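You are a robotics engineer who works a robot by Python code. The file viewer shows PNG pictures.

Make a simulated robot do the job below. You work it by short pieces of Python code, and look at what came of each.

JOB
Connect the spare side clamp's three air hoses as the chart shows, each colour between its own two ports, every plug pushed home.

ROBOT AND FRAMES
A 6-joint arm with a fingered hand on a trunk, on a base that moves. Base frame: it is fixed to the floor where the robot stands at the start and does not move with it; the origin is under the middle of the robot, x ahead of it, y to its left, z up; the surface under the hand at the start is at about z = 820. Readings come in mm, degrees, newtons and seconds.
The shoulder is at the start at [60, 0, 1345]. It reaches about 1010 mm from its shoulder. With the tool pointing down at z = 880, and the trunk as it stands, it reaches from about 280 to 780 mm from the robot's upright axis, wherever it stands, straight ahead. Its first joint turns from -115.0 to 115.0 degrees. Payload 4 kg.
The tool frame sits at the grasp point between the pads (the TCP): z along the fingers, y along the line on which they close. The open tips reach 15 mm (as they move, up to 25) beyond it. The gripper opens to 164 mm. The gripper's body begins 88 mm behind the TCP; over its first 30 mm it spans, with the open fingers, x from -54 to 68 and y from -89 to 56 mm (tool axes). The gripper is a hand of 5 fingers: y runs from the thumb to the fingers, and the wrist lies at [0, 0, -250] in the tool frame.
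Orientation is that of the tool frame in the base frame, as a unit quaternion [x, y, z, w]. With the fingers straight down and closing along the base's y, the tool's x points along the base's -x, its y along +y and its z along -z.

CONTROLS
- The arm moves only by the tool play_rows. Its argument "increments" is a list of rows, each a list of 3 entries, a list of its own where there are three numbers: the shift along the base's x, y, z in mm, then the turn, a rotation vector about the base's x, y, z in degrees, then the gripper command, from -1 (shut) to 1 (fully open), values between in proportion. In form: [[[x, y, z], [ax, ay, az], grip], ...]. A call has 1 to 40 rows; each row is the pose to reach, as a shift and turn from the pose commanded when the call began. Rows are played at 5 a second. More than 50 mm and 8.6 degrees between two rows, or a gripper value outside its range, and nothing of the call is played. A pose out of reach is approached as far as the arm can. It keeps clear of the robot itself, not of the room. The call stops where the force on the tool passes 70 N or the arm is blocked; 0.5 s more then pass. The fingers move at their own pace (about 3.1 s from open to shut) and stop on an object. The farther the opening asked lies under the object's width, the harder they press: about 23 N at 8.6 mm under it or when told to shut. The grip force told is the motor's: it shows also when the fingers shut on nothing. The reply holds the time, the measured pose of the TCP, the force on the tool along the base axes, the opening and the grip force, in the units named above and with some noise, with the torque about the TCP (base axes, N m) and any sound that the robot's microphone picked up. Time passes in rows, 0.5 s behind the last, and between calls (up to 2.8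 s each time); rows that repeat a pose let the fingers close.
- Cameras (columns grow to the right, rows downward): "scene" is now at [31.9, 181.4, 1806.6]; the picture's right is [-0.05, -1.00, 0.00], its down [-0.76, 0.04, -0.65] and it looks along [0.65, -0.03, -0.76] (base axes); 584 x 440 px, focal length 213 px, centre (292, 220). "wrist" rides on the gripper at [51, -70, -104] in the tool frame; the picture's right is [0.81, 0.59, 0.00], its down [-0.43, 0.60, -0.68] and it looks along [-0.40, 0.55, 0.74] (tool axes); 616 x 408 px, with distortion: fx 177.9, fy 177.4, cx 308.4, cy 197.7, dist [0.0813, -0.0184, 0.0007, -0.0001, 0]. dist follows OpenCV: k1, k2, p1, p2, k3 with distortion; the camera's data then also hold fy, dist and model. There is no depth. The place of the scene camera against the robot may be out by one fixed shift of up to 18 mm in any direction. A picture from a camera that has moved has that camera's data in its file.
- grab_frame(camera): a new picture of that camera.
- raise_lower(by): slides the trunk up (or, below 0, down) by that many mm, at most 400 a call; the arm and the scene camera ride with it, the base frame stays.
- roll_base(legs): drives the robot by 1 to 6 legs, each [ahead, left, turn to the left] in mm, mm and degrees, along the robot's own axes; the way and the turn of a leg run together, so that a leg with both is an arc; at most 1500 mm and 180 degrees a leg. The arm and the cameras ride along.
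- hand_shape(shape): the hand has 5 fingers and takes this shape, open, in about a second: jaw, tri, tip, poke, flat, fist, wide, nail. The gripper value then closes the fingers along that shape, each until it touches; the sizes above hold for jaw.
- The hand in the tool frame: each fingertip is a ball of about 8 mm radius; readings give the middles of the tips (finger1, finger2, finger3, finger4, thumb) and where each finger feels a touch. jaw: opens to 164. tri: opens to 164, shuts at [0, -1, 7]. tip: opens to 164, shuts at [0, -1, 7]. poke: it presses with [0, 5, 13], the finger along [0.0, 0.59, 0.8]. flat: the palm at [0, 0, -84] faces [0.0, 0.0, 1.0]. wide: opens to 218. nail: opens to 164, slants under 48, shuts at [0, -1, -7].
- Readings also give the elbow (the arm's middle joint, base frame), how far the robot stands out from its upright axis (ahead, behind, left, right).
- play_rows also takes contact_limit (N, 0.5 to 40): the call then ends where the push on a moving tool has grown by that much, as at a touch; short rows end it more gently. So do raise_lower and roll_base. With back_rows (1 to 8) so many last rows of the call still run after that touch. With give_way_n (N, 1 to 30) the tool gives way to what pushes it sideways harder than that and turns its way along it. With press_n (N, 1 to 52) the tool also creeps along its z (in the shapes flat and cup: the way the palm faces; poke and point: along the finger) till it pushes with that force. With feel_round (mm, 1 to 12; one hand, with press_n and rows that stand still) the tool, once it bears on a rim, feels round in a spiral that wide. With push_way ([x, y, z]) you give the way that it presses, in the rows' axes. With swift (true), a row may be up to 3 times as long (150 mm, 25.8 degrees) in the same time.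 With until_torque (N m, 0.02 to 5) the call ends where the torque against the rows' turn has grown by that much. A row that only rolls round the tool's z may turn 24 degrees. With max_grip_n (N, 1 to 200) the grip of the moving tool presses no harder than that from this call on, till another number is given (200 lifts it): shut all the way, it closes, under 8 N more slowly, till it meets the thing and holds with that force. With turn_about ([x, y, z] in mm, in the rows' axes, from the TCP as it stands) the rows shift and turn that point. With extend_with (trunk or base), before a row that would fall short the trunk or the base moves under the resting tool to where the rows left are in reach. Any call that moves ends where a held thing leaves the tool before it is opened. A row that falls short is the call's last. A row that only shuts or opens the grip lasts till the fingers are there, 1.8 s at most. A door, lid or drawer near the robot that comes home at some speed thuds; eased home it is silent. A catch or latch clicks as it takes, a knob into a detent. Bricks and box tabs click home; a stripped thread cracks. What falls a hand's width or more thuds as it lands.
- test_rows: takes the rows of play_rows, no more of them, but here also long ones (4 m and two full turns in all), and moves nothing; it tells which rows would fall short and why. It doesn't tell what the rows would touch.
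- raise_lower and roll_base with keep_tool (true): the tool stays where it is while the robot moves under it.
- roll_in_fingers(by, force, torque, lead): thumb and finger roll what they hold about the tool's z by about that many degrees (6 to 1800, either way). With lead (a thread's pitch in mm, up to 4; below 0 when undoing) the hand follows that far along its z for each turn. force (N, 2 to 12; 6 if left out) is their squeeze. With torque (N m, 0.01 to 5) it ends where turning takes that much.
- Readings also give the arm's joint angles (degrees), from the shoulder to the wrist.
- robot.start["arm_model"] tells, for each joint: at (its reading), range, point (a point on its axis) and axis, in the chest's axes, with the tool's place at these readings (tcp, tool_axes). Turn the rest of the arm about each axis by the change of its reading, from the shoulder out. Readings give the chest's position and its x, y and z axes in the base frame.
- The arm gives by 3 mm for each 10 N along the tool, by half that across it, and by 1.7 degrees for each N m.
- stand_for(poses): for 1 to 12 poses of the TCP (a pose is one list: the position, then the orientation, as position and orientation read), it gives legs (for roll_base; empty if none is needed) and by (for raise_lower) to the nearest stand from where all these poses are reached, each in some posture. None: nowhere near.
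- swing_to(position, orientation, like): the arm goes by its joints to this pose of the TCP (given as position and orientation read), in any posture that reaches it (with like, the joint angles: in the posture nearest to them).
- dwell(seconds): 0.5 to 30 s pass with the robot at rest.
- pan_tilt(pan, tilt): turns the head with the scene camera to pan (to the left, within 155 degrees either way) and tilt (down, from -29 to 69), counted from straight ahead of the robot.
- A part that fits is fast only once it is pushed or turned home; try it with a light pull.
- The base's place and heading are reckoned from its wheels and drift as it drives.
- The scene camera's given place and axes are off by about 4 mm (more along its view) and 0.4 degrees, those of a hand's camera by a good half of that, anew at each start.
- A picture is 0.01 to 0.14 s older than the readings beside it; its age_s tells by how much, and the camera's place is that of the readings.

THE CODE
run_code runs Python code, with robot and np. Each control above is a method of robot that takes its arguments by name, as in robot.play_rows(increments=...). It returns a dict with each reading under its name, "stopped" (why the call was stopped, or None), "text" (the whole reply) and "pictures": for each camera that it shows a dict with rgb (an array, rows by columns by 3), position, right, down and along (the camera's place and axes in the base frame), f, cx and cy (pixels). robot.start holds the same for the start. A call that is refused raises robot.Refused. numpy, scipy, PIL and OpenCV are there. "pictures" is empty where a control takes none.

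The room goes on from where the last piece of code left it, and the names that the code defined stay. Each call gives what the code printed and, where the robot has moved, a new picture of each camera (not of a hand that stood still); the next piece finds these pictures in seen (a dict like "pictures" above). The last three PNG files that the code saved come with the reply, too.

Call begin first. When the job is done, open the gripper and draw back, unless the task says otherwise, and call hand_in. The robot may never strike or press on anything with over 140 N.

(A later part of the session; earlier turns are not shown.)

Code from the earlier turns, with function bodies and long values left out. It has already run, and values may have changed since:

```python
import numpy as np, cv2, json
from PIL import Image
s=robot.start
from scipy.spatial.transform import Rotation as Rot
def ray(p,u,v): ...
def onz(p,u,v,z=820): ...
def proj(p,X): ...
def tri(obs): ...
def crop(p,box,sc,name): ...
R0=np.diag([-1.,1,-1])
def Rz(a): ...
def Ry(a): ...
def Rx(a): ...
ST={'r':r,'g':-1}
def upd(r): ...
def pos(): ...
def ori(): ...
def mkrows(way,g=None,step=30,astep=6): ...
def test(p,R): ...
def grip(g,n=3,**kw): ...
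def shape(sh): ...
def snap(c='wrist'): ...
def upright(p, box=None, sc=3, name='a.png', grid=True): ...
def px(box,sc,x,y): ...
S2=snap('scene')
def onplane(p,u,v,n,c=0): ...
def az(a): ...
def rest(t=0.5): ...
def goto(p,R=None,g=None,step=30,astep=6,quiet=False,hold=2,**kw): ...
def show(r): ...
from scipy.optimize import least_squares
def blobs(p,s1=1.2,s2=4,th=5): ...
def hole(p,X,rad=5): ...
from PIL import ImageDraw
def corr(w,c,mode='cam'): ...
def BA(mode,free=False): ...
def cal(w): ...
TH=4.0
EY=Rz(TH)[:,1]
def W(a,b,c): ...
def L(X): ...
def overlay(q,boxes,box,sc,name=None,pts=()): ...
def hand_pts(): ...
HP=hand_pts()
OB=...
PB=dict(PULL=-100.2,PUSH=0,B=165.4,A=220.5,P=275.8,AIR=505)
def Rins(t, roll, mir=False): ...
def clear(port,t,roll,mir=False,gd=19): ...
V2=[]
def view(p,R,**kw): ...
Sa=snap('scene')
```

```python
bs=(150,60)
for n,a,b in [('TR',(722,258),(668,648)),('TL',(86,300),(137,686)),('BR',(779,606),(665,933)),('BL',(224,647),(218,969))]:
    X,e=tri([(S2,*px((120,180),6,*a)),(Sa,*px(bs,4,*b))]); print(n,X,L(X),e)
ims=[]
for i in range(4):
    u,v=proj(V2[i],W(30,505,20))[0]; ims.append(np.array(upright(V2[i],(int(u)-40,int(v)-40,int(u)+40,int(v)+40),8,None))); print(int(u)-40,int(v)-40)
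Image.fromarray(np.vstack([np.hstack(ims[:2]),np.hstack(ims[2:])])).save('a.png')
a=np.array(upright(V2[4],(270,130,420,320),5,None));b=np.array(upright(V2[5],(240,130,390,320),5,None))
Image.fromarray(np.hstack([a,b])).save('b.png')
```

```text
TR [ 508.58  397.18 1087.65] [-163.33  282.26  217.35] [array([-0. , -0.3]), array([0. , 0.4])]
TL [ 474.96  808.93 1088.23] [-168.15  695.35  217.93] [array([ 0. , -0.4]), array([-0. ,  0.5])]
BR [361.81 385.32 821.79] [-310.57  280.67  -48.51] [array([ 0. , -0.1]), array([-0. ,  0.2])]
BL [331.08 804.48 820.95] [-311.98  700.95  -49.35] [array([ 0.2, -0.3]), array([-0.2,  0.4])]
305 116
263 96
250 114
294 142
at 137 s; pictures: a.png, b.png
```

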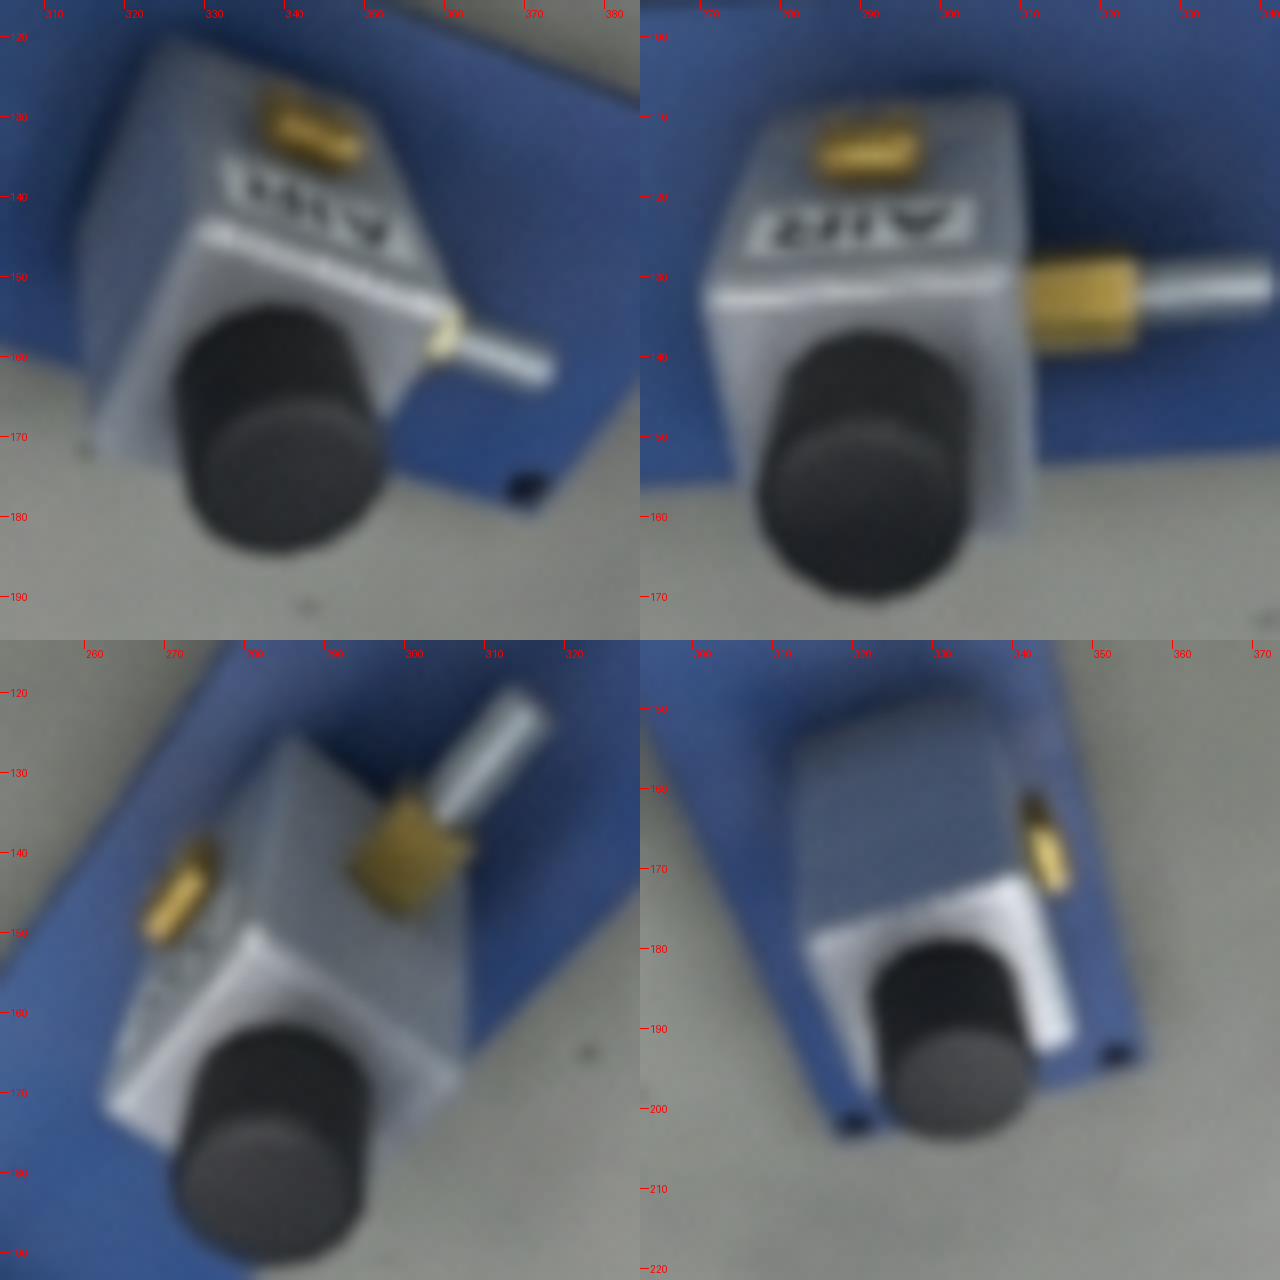

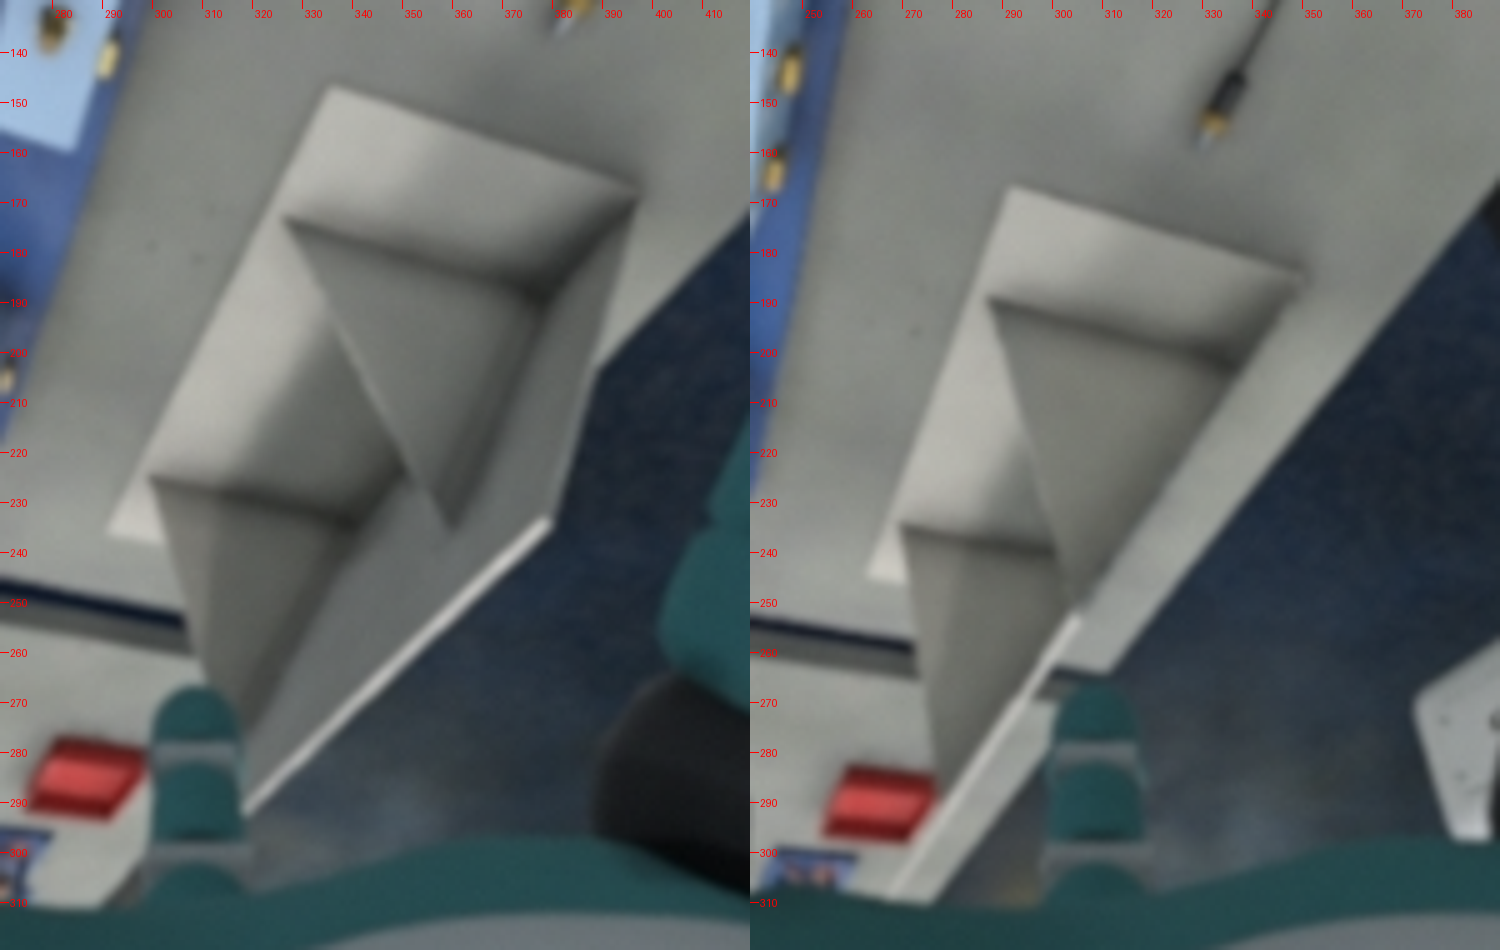

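```python
def t4(d):
    org=[(305,116),(263,96),(250,114),(294,142)];off=[(0,0),(640,0),(0,640),(640,640)]
    X,e=tri([(V2[i],*px(org[i],8,x-off[i][0],y-off[i][1])) for i,(x,y) in d.items()]); return L(X),np.abs(e).max()
print('top FR',t4({0:(197,230),1:(703,297),2:(105,1105),3:(1025,878)}))
print('top FL',t4({0:(450,310),1:(1025,277),2:(255,935),3:(1075,1045)}))
print('top BL',t4({1:(1035,533),2:(465,1085)}))
print('top BR',t4({0:(92,450),3:(805,945)}))
print('knob top',t4({0:(287,477),1:(865,512),2:(268,1195),3:(958,1085)}))
print('brass top',t4({0:(316,137),1:(868,155),2:(178,898),3:(1048,857)}))
print('inlet',t4({0:(552,372),1:(1272,285),2:(525,705)}))
for n,a,b in [('chart TR',(548,520),(1075,617)),('foot',(330,85),(1010,185)),('gus1',(283,215),(987,297)),('gus2',(148,477),(898,523)),('foot L',(107,533),(865,575)),('bot R',(642,188),(1305,270))]:
    X,e=tri([(V2[4],*px((270,130),5,*a)),(V2[5],*px((240,130),5,b[0]-750,b[1]))]); print(n,L(X),e)
print('gusset top', L(onplane(V2[4],*px((270,130),5,455,535),EY,W(0,359,0)@EY)))
# arm radii from scene picture Sa: hand at (660,560,1030)
for nm,X,wpx in [('hand neck',[660,560,1200],75/4),('wrist',[660,560,1250],90/4),('forearm near wrist',[600,527,1330],105/4),('palm',[660,560,1140],120/4)]:
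    dep=(np.array(X)-Sa['position'])@Sa['along']; print(nm,proj(Sa,X),wpx*dep/Sa['f'])
```

```text
top FR (array([ 10.89, 466.68,  43.95]), np.float64(0.9))
top FL (array([ 10.88, 514.69,  43.84]), np.float64(1.3))
top BL (array([ 56.12, 514.96,  45.68]), np.float64(0.1))
top BR (array([ 58.24, 467.87,  42.44]), np.float64(0.5))
knob top (array([ 33.85, 490.37,  72.72]), np.float64(0.8))
brass top (array([  4.47, 490.57,   5.27]), np.float64(0.9))
inlet (array([ 31.47, 560.47,   4.17]), np.float64(0.7))
chart TR [-148.9   270.    218.26] [array([0.1, 0.2]), array([-0. , -0.1])]
foot [-108.49  272.83  -43.2 ] [array([-0.,  0.]), array([ 0., -0.])]
gus1 [-117.62  351.97  -38.95] [array([0.1, 0.2]), array([-0.1, -0.2])]
gus2 [-116.88  599.29  -37.04] [array([-0.1, -0.2]), array([0.1, 0.2])]
foot L [-105.73  666.89  -29.31] [array([-0.1, -0.2]), array([0. , 0.2])]
bot R [-295.84  270.47  -44.29] [array([-0.1, -0.4]), array([0.1, 0.3])]
gusset top [-185.68  359.    155.94]
hand neck [[264.79 162.36]] 59.09585581886437
wrist [[263.05 148.96]] 66.58132214922571
forearm near wrist [[271.1  136.98]] 65.39200199436884
palm [[266.62 176.42]] 101.48729704364146
at 137 s; pictures: none, as the robot has not moved
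```

```python
AM=s['arm_model']; JI=[0,1,3,4,5,6]
def fk(q,chest=None,yaw=-0.4):
    chest=np.array(ST['r']['chest position'] if chest is None else chest,float)
    R=np.eye(3);t=np.zeros(3);P={}
    for j,qj in zip(JI,q):
        p=np.array(AM['point'][j]);a=np.array(AM['axis'][j]);a=a/np.linalg.norm(a)
        P[j]=R@p+t
        Rj=Rot.from_rotvec(a*np.radians(qj-AM['at'][j])).as_matrix()
        t=R@(p-Rj@p)+t;R=R@Rj
    C=Rz(yaw)
    return C@(R@np.array(AM['tcp'])+t)+chest, C@R@np.array(AM['tool_axes']).T, {k:C@v+chest for k,v in P.items()}
LO=np.array([AM['range'][j][0] for j in JI]);HI=np.array([AM['range'][j][1] for j in JI])
def qnow(): return np.array(ST['r']['joint angles'])[JI]
def ik(p,R,q0,chest=None,yaw=-0.4):
    def f(q):
        a,b,_=fk(q,chest,yaw); return np.r_[a-p,np.degrees(Rot.from_matrix(b@R.T).as_rotvec())*4]
    o=least_squares(f,np.clip(q0,LO+.1,HI-.1),bounds=(LO,HI)); return o.x,np.linalg.norm(o.fun)
print(fk(qnow())[0],pos())
OB=[((9,-120,-40),(70,-80,40)),((9,-20,-40),(70,20,40)),((12,-80,-36),(67,-20,36)),((9,137,-40),(54,305,39)),((14,97,-20),(49,137,22)),((26,187,39),(38,199,64)),((26,242,39),(38,254,64)),((34,-195,-6),(46,-120,6)),((5,-205,-22),(75,-190,24)),((9,465.5,-40),(59,515.5,45)),((20,476,45),(48,505,73)),((25,515,-8),(42,562,8)),((-25,-290,-50),(80,620,-40)),((-400,-500,-100),(400,800,-50)),((-300,270,-50),(-106,690,-44))]
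PB['AIR']=490.5
CH=[np.array([-298,0,-47.])*(1-u)+np.array([-149,0,218.])*u+[0,b,0] for u in np.linspace(0,1,31) for b in np.linspace(270,690,43)]
for b in (355,605):
    for u in np.linspace(0,1,21):
        for v in np.linspace(0,1,15):
            CH.append((np.array([-116,b,-44.])*(1-v)+np.array([-298,b,-44.])*v)*(1-u)+np.array([-183,b,158.])*u)
from scipy.spatial import cKDTree
CHT=cKDTree(np.array([W(*c) for c in CH]))
def armclear(p,R,q,chest=None):
    _,_,P=fk(q,chest); S=[]
    for u in np.linspace(0,1,25): S.append((*(P[5]*(1-u)+P[3]*u),40+20*u))
    for z,r_ in [(-250,45),(-225,38),(-200,34),(-175,34),(-150,40),(-125,54),(-105,54)]: S.append((*(p+R[:,2]*z),r_))
    S=np.vstack([np.array(S),np.c_[HP[:,:3]@R.T+p,HP[:,3]]])
    return (CHT.query(S[:,:3])[0]-S[:,3]).min()
def inspose(port,t,roll,mir,a=-15):
    R=Rz(TH)@Rins(t,roll,mir); return W(a-19,PB[port],0)-R@[0,0,9],R
for port in ['AIR','P','A']:
  for mir in (False,True):
    for t in (10,14,18,22):
        o=[]
        for ro in (-40,-25,-10,0,10,25,35):
            fc=clear(port,t,ro,mir).min()
            if fc<1: continue
            p,R=inspose(port,t,ro,mir); ac=[]
            for cz in (1195,1400):
                ch=[100,291,cz]
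                q,e=ik(p,R,[-20,40,100,np.sign(ro)*30,30,(86 if mir else -94)+20-np.sign(ro)*30],ch); ac.append('%.0f%s'%(armclear(p,R,q,ch),'!' if e>2 else ''))
            o.append('%d: f%.0f arm %s;'%(ro,fc,'/'.join(ac)))
        print(port,'mir' if mir else '   ',t,' '.join(o))
```

```text
[ 601.04  200.75 1153.17] [ 601.3  200.1 1151.4]
AIR     10 25: f1 arm 26/26; 35: f1 arm 16/21!;
AIR     14 10: f3 arm 15/15; 25: f4 arm 8/8!; 35: f4 arm -0/9!;
AIR     18 0: f1 arm 0/0; 10: f6 arm -2/-2; 25: f3 arm -9/-9!;
AIR     22 0: f4 arm -16/-16; 10: f3 arm -19/-19;
AIR mir 10 -40: f1 arm -2/2; -25: f1 arm 22/26;
AIR mir 14 -40: f4 arm -15/-10; -25: f4 arm 7/8; -10: f3 arm 15/15;
AIR mir 18 -25: f3 arm -9/-9; -10: f6 arm -2/-2!; 0: f1 arm 0/0!;
AIR mir 22 -10: f3 arm -19/-19!; 0: f4 arm -16/-16!;
P     10 -40: f5 arm 8/16; -25: f5 arm 26/26;
P     14 -40: f7 arm -7/1; -25: f6 arm 8/8;
P     18 -40: f8 arm -21/-15; -25: f8 arm -10/-10;
P     22 -40: f10 arm -35/-30; -25: f10 arm -27/-27;
P mir 10 -40: f3 arm 8/17; -25: f2 arm 26/26; -10: f1 arm 32/32;
P mir 14 -40: f4 arm -7/11!; -25: f4 arm 8/8!; -10: f3 arm 15/15!; 10: f2 arm 26/26; 25: f1 arm 34/34;
P mir 18 -25: f3 arm -10/-10!; -10: f6 arm -2/-2!; 0: f4 arm 0/0; 10: f6 arm 12/12; 25: f5 arm 31/31; 35: f1 arm 31/31;
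P mir 22 -10: f3 arm -19!/-19!; 0: f7 arm -16!/-16; 10: f9 arm -1/-1; 25: f9 arm 28/28; 35: f3 arm 27/27;
A     10 
A     14 -25: f1 arm 8/8;
A     18 -25: f5 arm -9/-9;
A     22 -25: f9 arm -27/-27;
A mir 10 
A mir 14 25: f1 arm 90/90;
A mir 18 25: f5 arm 86/86; 35: f1 arm 86/86;
A mir 22 25: f9 arm 83/83; 35: f3 arm 82/82;
at 137 s; pictures: none, as the robot has not moved
```

```python
def wid(wmm): return wmm/82-1
shape('tri')
Rp=Rz(-86)@R0
goto([560,150,1100],Rz(-20)@R0,g=wid(40),quiet=True)
view([490,180,980],Rp)
qa=view([485,220,900],Rp)
qb=view([500,230,870],Rz(-50)@R0)
ims=[]
for q in V2[-3:]:
    u,v=proj(q,[478,292,828])[0]; ims.append(np.array(upright(q,(int(u)-30,int(v)-30,int(u)+30,int(v)+30),8,None))); print(int(u)-30,int(v)-30)
Image.fromarray(np.hstack(ims)).save('a.png'); upright(qa,None,2,'b.png')
```

```text
6 err [-1.   0.8 -0.4] q [18.0, 7.0, 0.0, 138.1, -0.3, 34.5, -22.3] None
7 err [-0.7 -0.7  2.5] q [12.3, 19.2, 0.0, 140.0, 0.4, 21.0, -16.7] None
8 err [ 0.5  0.6 -1.8] q [9.6, 26.1, 0.0, 136.9, -0.3, 16.9, -49.6] None
363 13
347 60
355 106
at 151 s; pictures: scene, wrist, a.png, b.png
```

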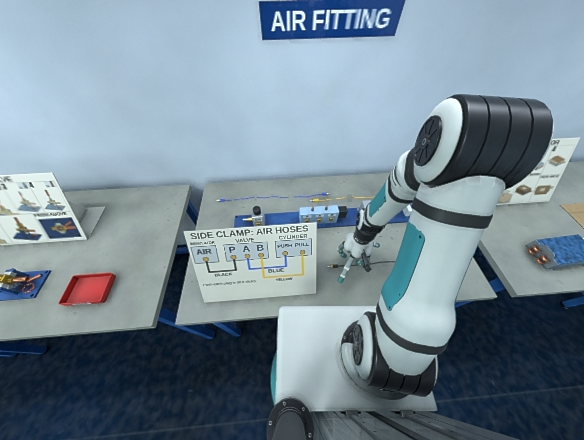

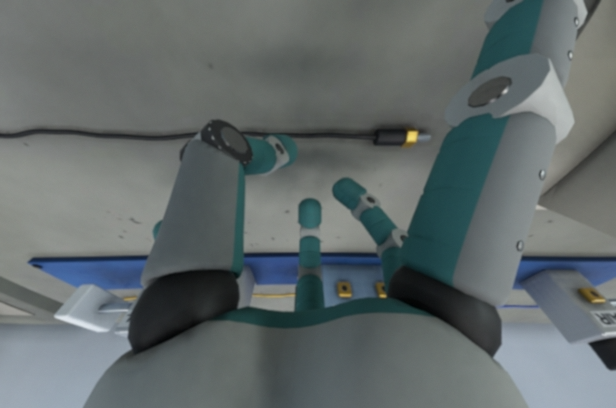

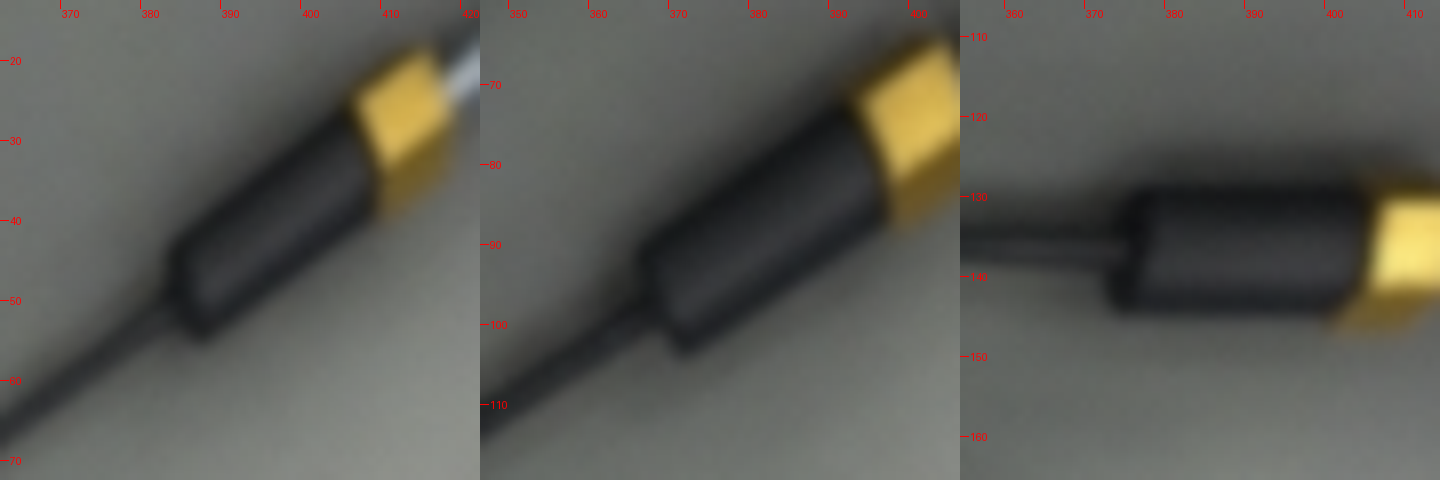

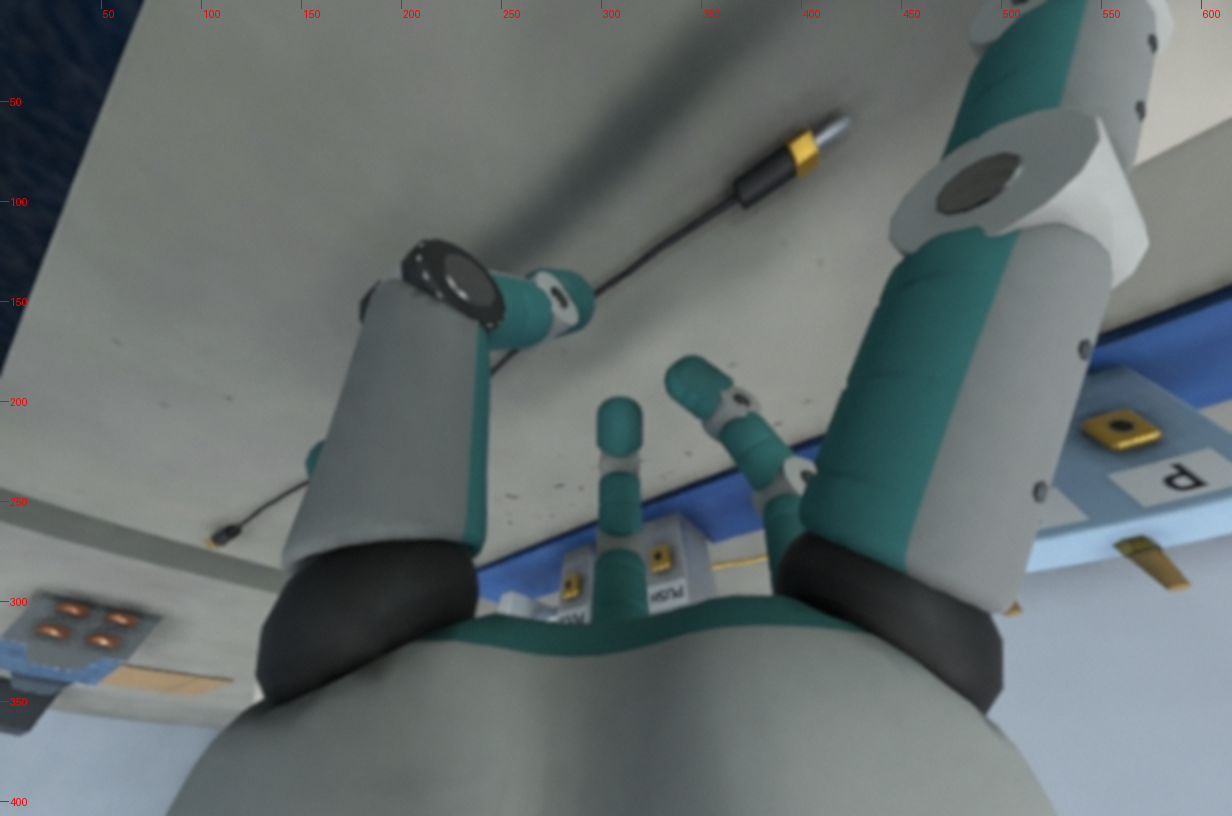

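```python
PL=dict(body=(-11,11,6.5),col=(11,19,7.6),nose=(19,31,3.0))
def plug_draw(im,q,box,sc,c,a,col='red',pl=None):
    from scipy.spatial import ConvexHull
    d=ImageDraw.Draw(im); a=np.array(a)/np.linalg.norm(a)
    e1=np.cross(a,[0.1,0.2,1]);e1/=np.linalg.norm(e1);e2=np.cross(a,e1); th=np.linspace(0,2*np.pi,32)
    for s0,s1,r_ in (pl or PL).values():
        P=np.vstack([c+a*s_+r_*(np.outer(np.cos(th),e1)+np.outer(np.sin(th),e2)) for s_ in (s0,s1)])
        u=(proj(q,P)-box[:2]+.5)*sc; h=ConvexHull(u).vertices
        d.line([tuple(x) for x in u[np.r_[h,h[0]]]],fill=col)
def look(qs,c,a=None,half=40,sc=6,name='a.png',gain=1.0,pts=()):
    ims=[]
    for q in qs:
        cc=np.array(c,float)+(0 if a is None else np.array(a)*10)
        u,v=proj(q,cc)[0]; box=(int(u)-half,int(v)-half,int(u)+half,int(v)+half)
        q2=dict(q); q2['rgb']=(255*(q['rgb']/255.)**(1/gain)).astype(np.uint8)
        im=upright(q2,box,sc,None)
        if a is not None: plug_draw(im,q,np.array(box),sc,np.array(c,float),a)
        for X in pts:
            x,y=(proj(q,X)[0]-box[:2]+.5)*sc; ImageDraw.Draw(im).ellipse([x-2,y-2,x+2,y+2],fill='lime')
        ims.append(np.array(im)); print('box',box[:2],end=' ')
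    print(); Image.fromarray(np.hstack(ims)).save(name)
rear,e=tri([(V2[6],*px((363,13),8,182,292)),(V2[7],*px((347,60),8,658-480,300)),(V2[8],*px((355,106),8,1125-960,250))]);print(rear,e)
tip,e=tri([(V2[7],423,60.5),(V2[8],430,136.5)]);print(tip,e,np.linalg.norm(tip-rear))
a=(tip-rear)/np.linalg.norm(tip-rear); c=rear+11*a
look(V2[6:9],c,a,gain=1.5)
```

```text
[478.35 284.19 827.97] [array([0.3, 0.6]), array([-0.6, -0.1]), array([ 0.5, -0.4])]
[475.96 325.96 830.68] [array([-0.1, -1. ]), array([-0.4,  0.9])] 41.92530389968314
box (367, -7) box (353, 39) box (362, 96)
at 151 s; pictures: a.png
```

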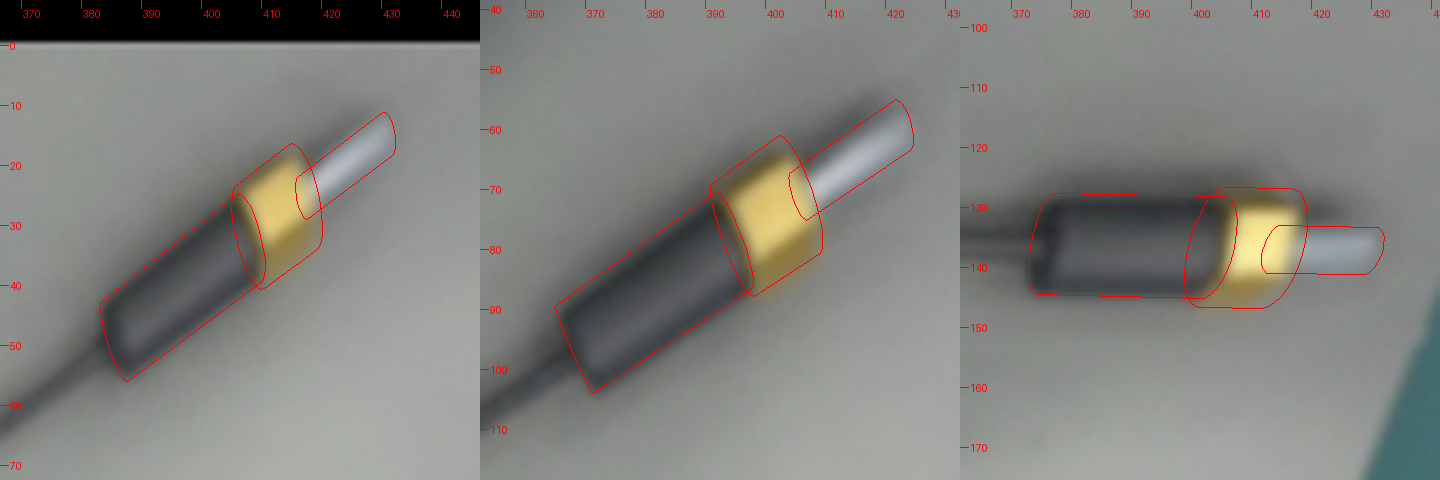

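```python
G=np.array([0,-2,7.])
def Rgrasp(azim,t=0,roll=0,mir=True): return Rz(azim)@Rins(t,roll,mir)
def put(Xg,R,**kw): return goto(np.array(Xg)-R@G,R,**kw)
def gpos(): return pos()+ori()@G
def fine(Xg,R,n=2,tol=0.8,**kw):
    for i in range(n+1):
        rest(0.6); e=np.array(Xg)-gpos()
        if np.linalg.norm(e)<tol or i==n: break
        r=put(Xg,R,quiet=True,**kw)
        if r['stopped']: break
    print('fine err',-e,'ang',np.degrees(Rot.from_matrix(ori()@R.T).as_rotvec()))
def rel(d,n=1,hold=2,g=None,**kw):
    if g is not None: ST['g']=g
    d=np.array(d,float); rows=[[list(map(float,d*(i+1)/n)),[0,0,0],float(ST['g'])] for i in range(n)]
    r=upd(robot.play_rows(increments=rows+[rows[-1]]*hold,**kw)); show(r); return r
def tips():
    return np.array(ST['r']['fingertips'])@ori().T+pos()
cP=np.array([477.75,294.5,828.5]); Rg=Rgrasp(93.3,5)
put([481,235,865],Rg,g=wid(30))
put([477.75,294.5,850],Rg,step=15,contact_limit=8)
fine([477.75,294.5,845],Rg)
print(tips())
q=cal({**snap(),'tcp':pos()}); look([q],cP,a,half=70,sc=6,gain=1.4,pts=list(tips()[[1,2,4]]))
```

```text
t 152.5 pos [484.4, 234.7, 871.4] F [0.52, 0.04, -0.28] T [0.04, 0.02, 0.01] w 31.4 gf 0.0 q [13.2, 24.9, 0.0, 139.0, 16.0, 18.0, -32.6] STOP None
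t 155.5 pos [479.4, 293.1, 858.2] F [0.28, 0.46, 0.06] T [0.01, -0.02, 0.0] w 31.4 gf 0.2 q [3.0, 26.4, 0.0, 140.7, 20.5, 14.2, -26.6] STOP None
fine err [-0.38  0.55 -0.47] ang [ 0.43 -0.05 -0.06]
[[435.64 403.51 873.49]
 [496.51 309.03 846.48]
 [497.47 283.26 844.03]
 [449.97 179.26 851.22]
 [456.33 293.52 845.98]]
box (245, 91)
at 159 s; pictures: scene, wrist, a.png
```

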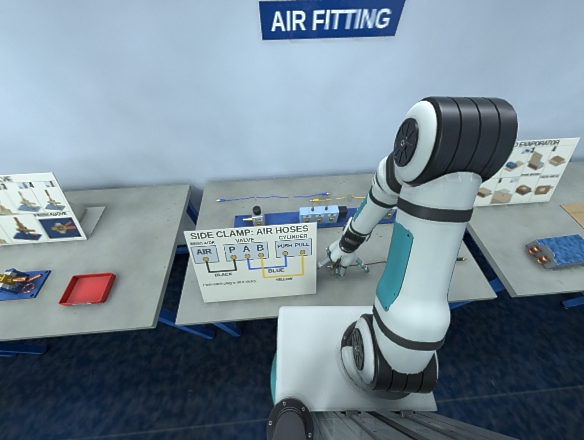

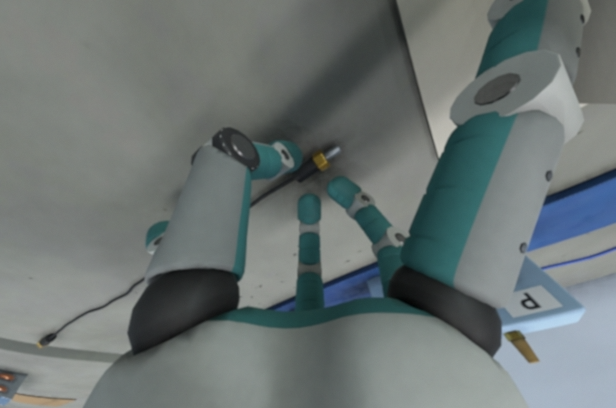

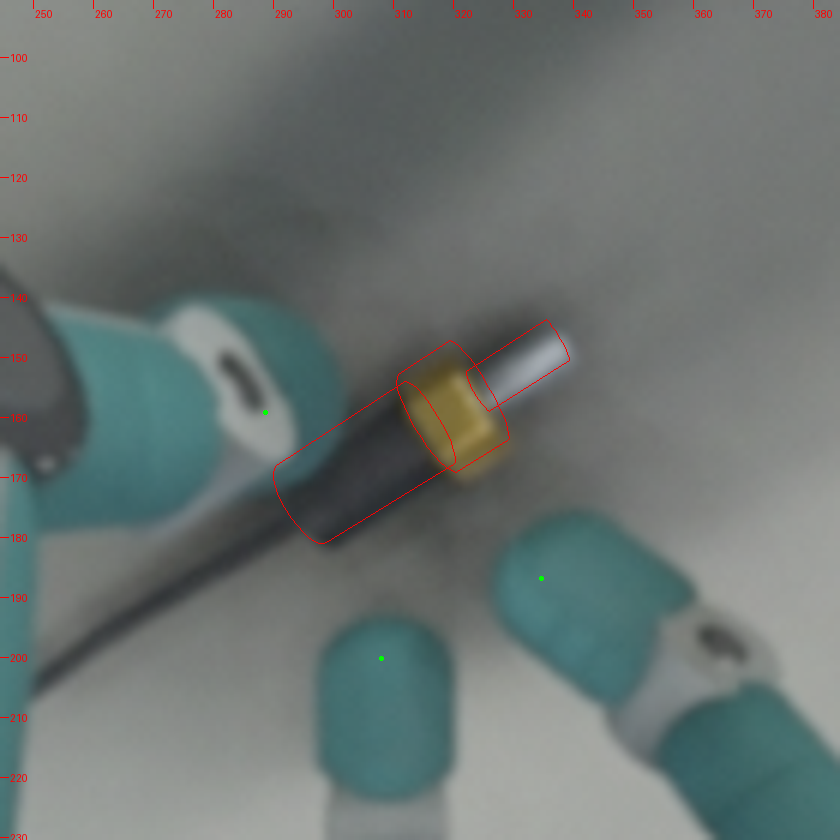

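```python
r=rel([0,0,-10],n=2)
r=rel([0.3,-0.5,-12],n=12,contact_limit=2.5)
r=rest(0.6);print(r['text']);print(gpos());print(tips())
```

```text
t 159.6 pos [479.3, 294.7, 842.0] F [0.1, -0.1, -0.46] T [-0.02, 0.0, 0.02] w 31.4 gf 0.0 q [3.1, 29.9, 0.0, 139.9, 26.9, 12.0, -33.2] STOP None
t 161.5 pos [480.0, 293.5, 837.3] F [0.8, 0.3, 1.0] T [-0.02, 0.01, -0.02] w 31.4 gf 0.0 q [3.2, 30.8, 0.0, 139.6, 28.2, 11.4, -34.6] STOP stopped in row 7: the force on the tool changed by as much as was asked; the commanded pose now lies on the row's line, as far along as the tool got
   >> touch: [-, -, [-15.5, 13.8, 16.1], -, -]
   >> stopped in row 7: the force on the tool changed by as much as was asked; the commanded pose now lies on the row's line, as far along as the tool got
time: 162.1
position: [479.9, 293.5, 837.5]
orientation: [0.686, 0.726, 0.032, -0.033]
force: [-0.3, 0.5, 1.6]
mean force: [0.02, 0.11, 0.9]
torque: [0.01, 0.01, 0.01]
gripper_width: 31.6
finger_force: 0.0
shape: tri
fingertips: [[112.9, -37.5, -11.4], [13.0, 17.9, 6.3], [-14.3, 17.9, 7.2], [-112.9, -35.9, -10.5], [-0.2, -23.1, 5.5]]
touch: [-, -, [-15.2, 14.0, 16.4], -, -]
joint angles: [3.2, 30.8, 0.0, 139.6, 28.2, 11.4, -34.6]
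elbow: [371.6, 279.0, 1479.6]
trunk travel left (down, up): [-724.0, 266.0]
robot x, y, heading: [102.9, 289.5, -0.4]
stands out: [440.0, 328.0, 308.0, 308.0]
chest position: [102.0, 292.4, 1195.8]
chest axes: [[1.0, -0.0074, -0.0011], [0.0074, 1.0, -0.0008], [0.0011, 0.0008, 1.0]]
head pan, tilt: [0.0, 55.1]
[477.88 294.03 830.53]
[[436.14 402.58 859.18]
 [497.01 308.01 832.44]
 [498.55 280.96 829.04]
 [450.47 178.26 837.54]
 [456.83 292.5  831.98]]
at 162 s; pictures: scene, wrist
```

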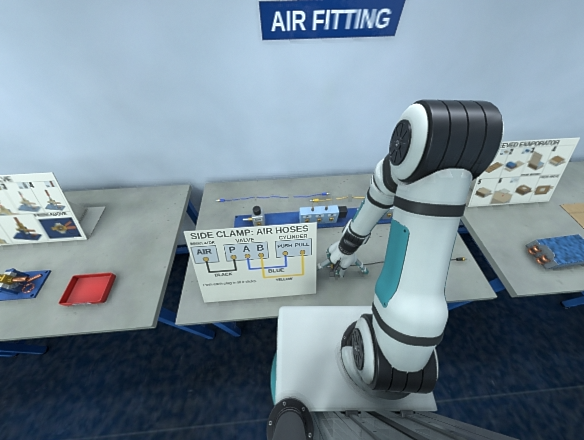

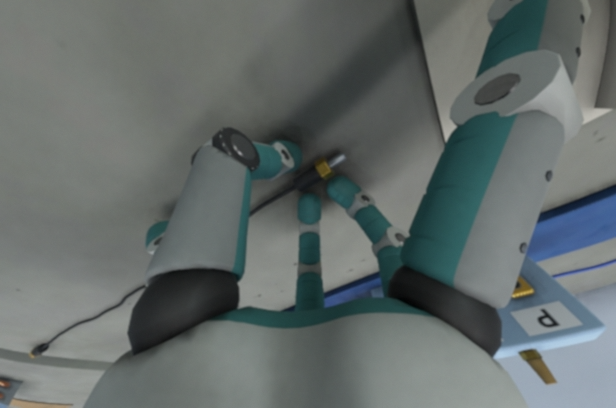

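```python
def full(r):
    print(' | '.join(l for l in r['text'].split('\n') if l.split(':')[0] not in ('orientation','force','shape','elbow',"joints allow a turn about the tool's z of",'trunk travel left (down, up)','robot x, y, heading','stands out','chest position','chest axes','head pan, tilt')))
r=upd(robot.play_rows(increments=[[[0,0,0],[0,0,0],wid(22)]]*5,press_n=4)); full(r)
r=upd(robot.play_rows(increments=[[[0,0,0],[0,0,0],-1]]*8,press_n=4,max_grip_n=10)); ST['g']=-1; full(r)
print(tips())
def cam(): 
    w=snap(); w['tcp']=pos(); return cal(w)
q=cam(); look([q],cP,a,half=70,sc=6,gain=1.4)
```

```text
time: 164.2 | position: [479.9, 293.4, 836.4] | mean force: [0.89, -0.76, 3.43] | torque: [-0.01, 0.03, -0.01] | gripper_width: 22.1 | finger_force: 0.1 | fingertips: [[112.0, -35.9, -9.7], [10.8, 16.2, 6.7], [-10.1, 14.1, 6.7], [-112.9, -37.5, -10.8], [-0.8, -18.0, 5.6]] | touch: [-, -, [-12.9, 10.1, 14.7], -, [-4.7, -18.9, 15.1]] | joint angles: [3.3, 31.1, 0.0, 139.4, 28.3, 11.4, -34.9] | stopped in row 4: the held thing left the tool; the commanded pose is now the measured one
time: 166.3 | position: [479.5, 292.9, 836.5] | mean force: [0.48, -0.16, 4.43] | torque: [-0.3, 0.1, -0.01] | gripper_width: 11.0 | finger_force: 9.5 | fingertips: [[95.8, -31.4, 1.7], [6.7, 10.5, 6.8], [-7.1, 11.1, 6.1], [-96.1, -30.8, 1.6], [-0.1, -13.8, 5.8]] | touch: [-, [7.1, 4.9, 8.3], [-6.9, 6.3, 8.2], [-97.0, -31.0, 8.9], [0.2, -8.2, 7.7]] | joint angles: [3.2, 31.0, 0.0, 139.5, 26.8, 11.2, -33.2]
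[[442.88 386.61 843.13]
 [489.57 300.73 830.28]
 [490.93 286.97 829.79]
 [454.01 195.74 826.68]
 [465.69 292.54 830.74]]
box (249, 100)
at 166 s; pictures: scene, wrist, a.png
```

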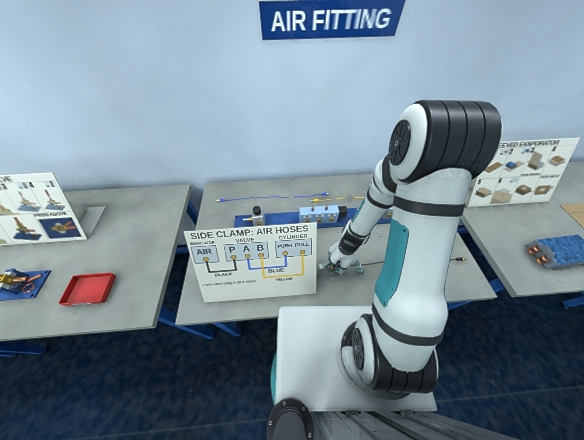

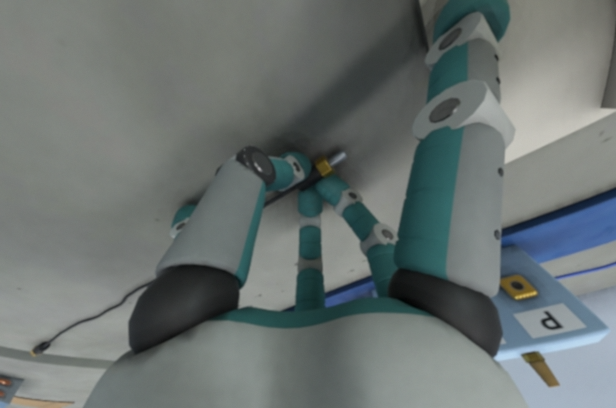

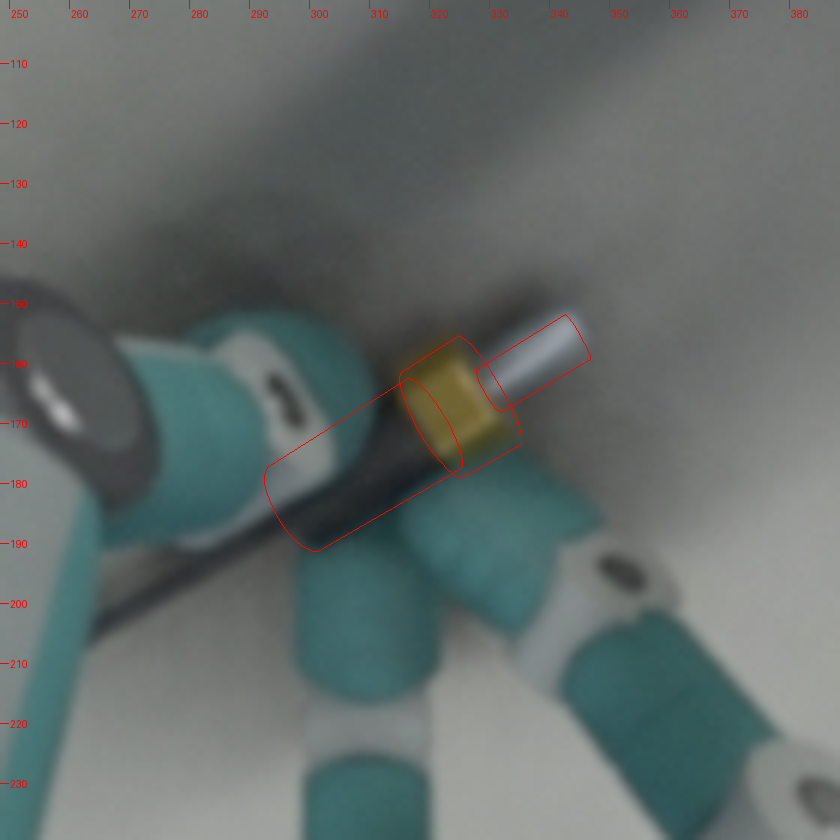

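```python
r=rel([0,0,16],n=4); full(r)
r=rel([5,-70,20],n=5); full(r)
r=rest(2); full(r)
r=grip(-1,5,max_grip_n=200); full(r)
r=rest(2); full(r)
q=cam(); look([q],gpos(),ori()[:,0],half=70,sc=6,gain=1.4)
```

```text
t 167.7 pos [479.9, 294.4, 850.9] F [0.38, -0.25, 0.27] T [-0.01, -0.02, -0.05] w 10.5 gf 10.2 q [3.3, 28.0, 0.0, 140.3, 24.2, 13.3, -30.6] STOP None
   >> touch: [-, [6.7, 4.9, 7.8], [-6.5, 5.3, 7.7], -, [-0.2, -8.5, 8.5]]
time: 167.7 | position: [479.9, 294.4, 850.9] | mean force: [0.38, -0.25, 0.27] | torque: [-0.01, -0.02, -0.05] | gripper_width: 10.5 | finger_force: 10.2 | fingertips: [[95.8, -31.4, 1.7], [6.9, 10.0, 6.2], [-7.1, 11.1, 6.1], [-88.9, -29.2, 5.6], [-0.2, -13.3, 6.5]] | touch: [-, [6.7, 4.9, 7.8], [-6.5, 5.3, 7.7], -, [-0.2, -8.5, 8.5]] | joint angles: [3.3, 28.0, 0.0, 140.3, 24.2, 13.3, -30.6]
t 169.4 pos [486.5, 223.8, 871.4] F [-0.32, -0.21, -0.14] T [0.0, 0.01, 0.0] w 10.6 gf 9.7 q [15.3, 25.4, 0.0, 138.0, 16.2, 18.9, -34.5] STOP None
   >> touch: [-, [7.1, 4.5, 7.9], [-6.7, 6.0, 6.9], -, [0.0, -8.1, 8.3]]
time: 169.4 | position: [486.5, 223.8, 871.4] | mean force: [-0.32, -0.21, -0.14] | torque: [0.0, 0.01, 0.0] | gripper_width: 10.6 | finger_force: 9.7 | fingertips: [[95.8, -31.4, 1.7], [6.9, 10.0, 6.2], [-6.4, 10.5, 6.3], [-88.9, -29.2, 5.6], [-0.2, -13.3, 6.5]] | touch: [-, [7.1, 4.5, 7.9], [-6.7, 6.0, 6.9], -, [0.0, -8.1, 8.3]] | joint angles: [15.3, 25.4, 0.0, 138.0, 16.2, 18.9, -34.5]
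time: 171.4 | position: [486.5, 223.8, 871.3] | mean force: [0.05, -0.14, -0.24] | torque: [-0.01, -0.01, -0.03] | gripper_width: 9.9 | finger_force: 10.3 | fingertips: [[95.8, -31.4, 1.7], [8.6, 10.0, 7.2], [-6.4, 10.5, 6.3], [-88.9, -29.2, 5.6], [-0.2, -13.3, 6.5]] | touch: [-, [7.4, 4.9, 7.7], [-7.0, 5.1, 6.9], -, [0.7, -8.6, 7.7]] | joint angles: [15.3, 25.4, 0.0, 138.0, 16.2, 18.9, -34.4]
time: 172.5 | position: [486.5, 223.8, 871.3] | mean force: [-0.02, -0.09, -0.22] | torque: [0.0, 0.0, 0.01] | gripper_width: 11.5 | finger_force: 22.9 | fingertips: [[90.1, -28.9, 4.9], [6.9, 8.9, 6.3], [-6.6, 9.2, 5.3], [-89.8, -28.6, 5.0], [0.1, -13.2, 5.9]] | touch: [-, [6.6, 3.8, 7.3], [-5.7, 4.8, 6.2], -, [-0.8, -8.6, 8.3]] | joint angles: [15.3, 25.4, 0.0, 138.0, 16.2, 18.9, -34.4]
time: 174.5 | position: [486.5, 223.8, 871.3] | mean force: [0.03, 0.1, -0.25] | torque: [0.01, 0.01, -0.04] | gripper_width: 11.5 | finger_force: 23.2 | fingertips: [[89.2, -28.8, 5.2], [6.9, 8.9, 6.3], [-6.6, 9.2, 5.3], [-89.4, -28.7, 4.6], [0.1, -13.2, 5.9]] | touch: [-, [7.0, 4.4, 7.6], [-5.3, 5.0, 5.4], -, [0.0, -8.9, 7.7]] | joint angles: [15.3, 25.4, 0.0, 138.0, 16.2, 18.9, -34.4]
box (249, 101)
at 175 s; pictures: scene, wrist, a.png
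```

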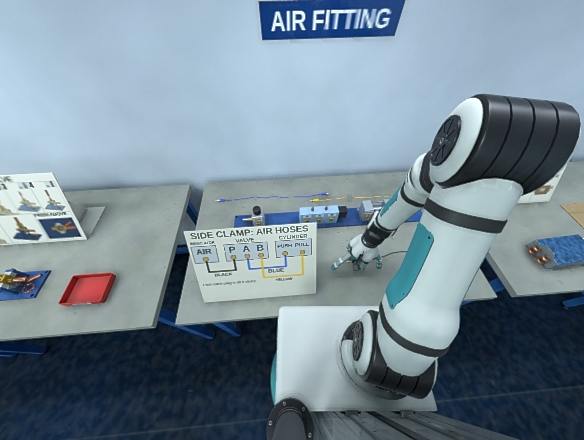

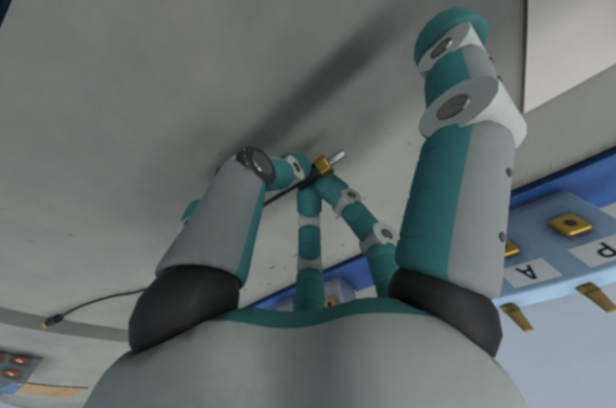

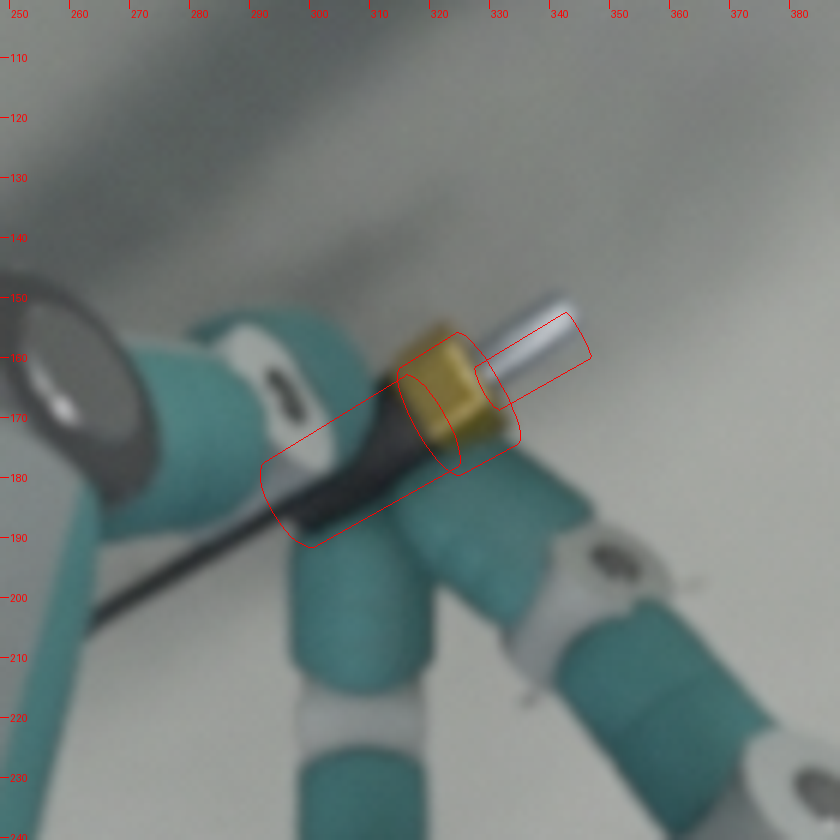

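```python
for wv in (3,5,7,8.5,5,0):
    r=grip(wid(wv),6); r=rest(0.6)
    print(wv,r['gripper_width'],r['finger_force'],r['fingertips'],[l for l in r['text'].split('\n') if l.startswith('touch')],r['stopped'])
```

```text
3 10.8 22.5 [[89.2, -28.8, 5.2], [6.9, 8.9, 6.3], [-6.6, 9.2, 5.3], [-89.4, -28.7, 4.6], [0.1, -13.2, 5.9]] ['touch: [-, [6.8, 3.8, 7.6], [-6.9, 4.3, 6.9], -, [-0.4, -7.2, 7.9]]'] None
5 10.0 14.9 [[89.2, -28.8, 5.2], [6.9, 8.9, 6.3], [-8.1, 10.0, 6.5], [-89.4, -28.7, 4.6], [-0.2, -12.4, 7.4]] ['touch: [-, [5.9, 3.4, 8.4], [-6.7, 5.5, 7.3], -, [-0.4, -8.7, 8.4]]'] None
7 10.7 9.8 [[89.2, -28.8, 5.2], [7.9, 10.7, 7.0], [-8.1, 10.0, 6.5], [-89.4, -28.7, 4.6], [-0.2, -12.4, 7.4]] ['touch: [-, [7.9, 4.8, 7.5], [-8.3, 4.9, 7.2], -, [0.0, -7.8, 9.6]]'] None
8.5 9.9 4.1 [[92.0, -30.1, 3.8], [7.8, 12.0, 7.2], [-8.2, 10.8, 6.3], [-92.2, -30.0, 4.2], [-0.2, -12.4, 7.4]] ['touch: [-, [7.9, 5.3, 9.0], [-8.4, 4.2, 8.2], -, [0.1, -8.3, 9.1]]'] None
5 9.9 13.7 [[89.1, -28.5, 4.8], [7.2, 10.6, 6.1], [-7.6, 10.6, 6.4], [-88.5, -29.1, 5.0], [-0.6, -11.5, 6.6]] ['touch: [-, [6.1, 5.2, 8.6], [-6.7, 5.3, 7.9], -, [-0.4, -8.1, 8.4]]'] None
0 10.4 23.2 [[89.1, -28.5, 4.8], [7.0, 9.4, 5.5], [-7.6, 10.6, 6.4], [-88.5, -29.1, 5.0], [-0.6, -11.5, 6.6]] ['touch: [-, [5.7, 5.0, 7.6], [-6.0, 4.8, 7.9], -, [-0.5, -7.4, 7.3]]'] None
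at 187 s; pictures: scene, wrist
```

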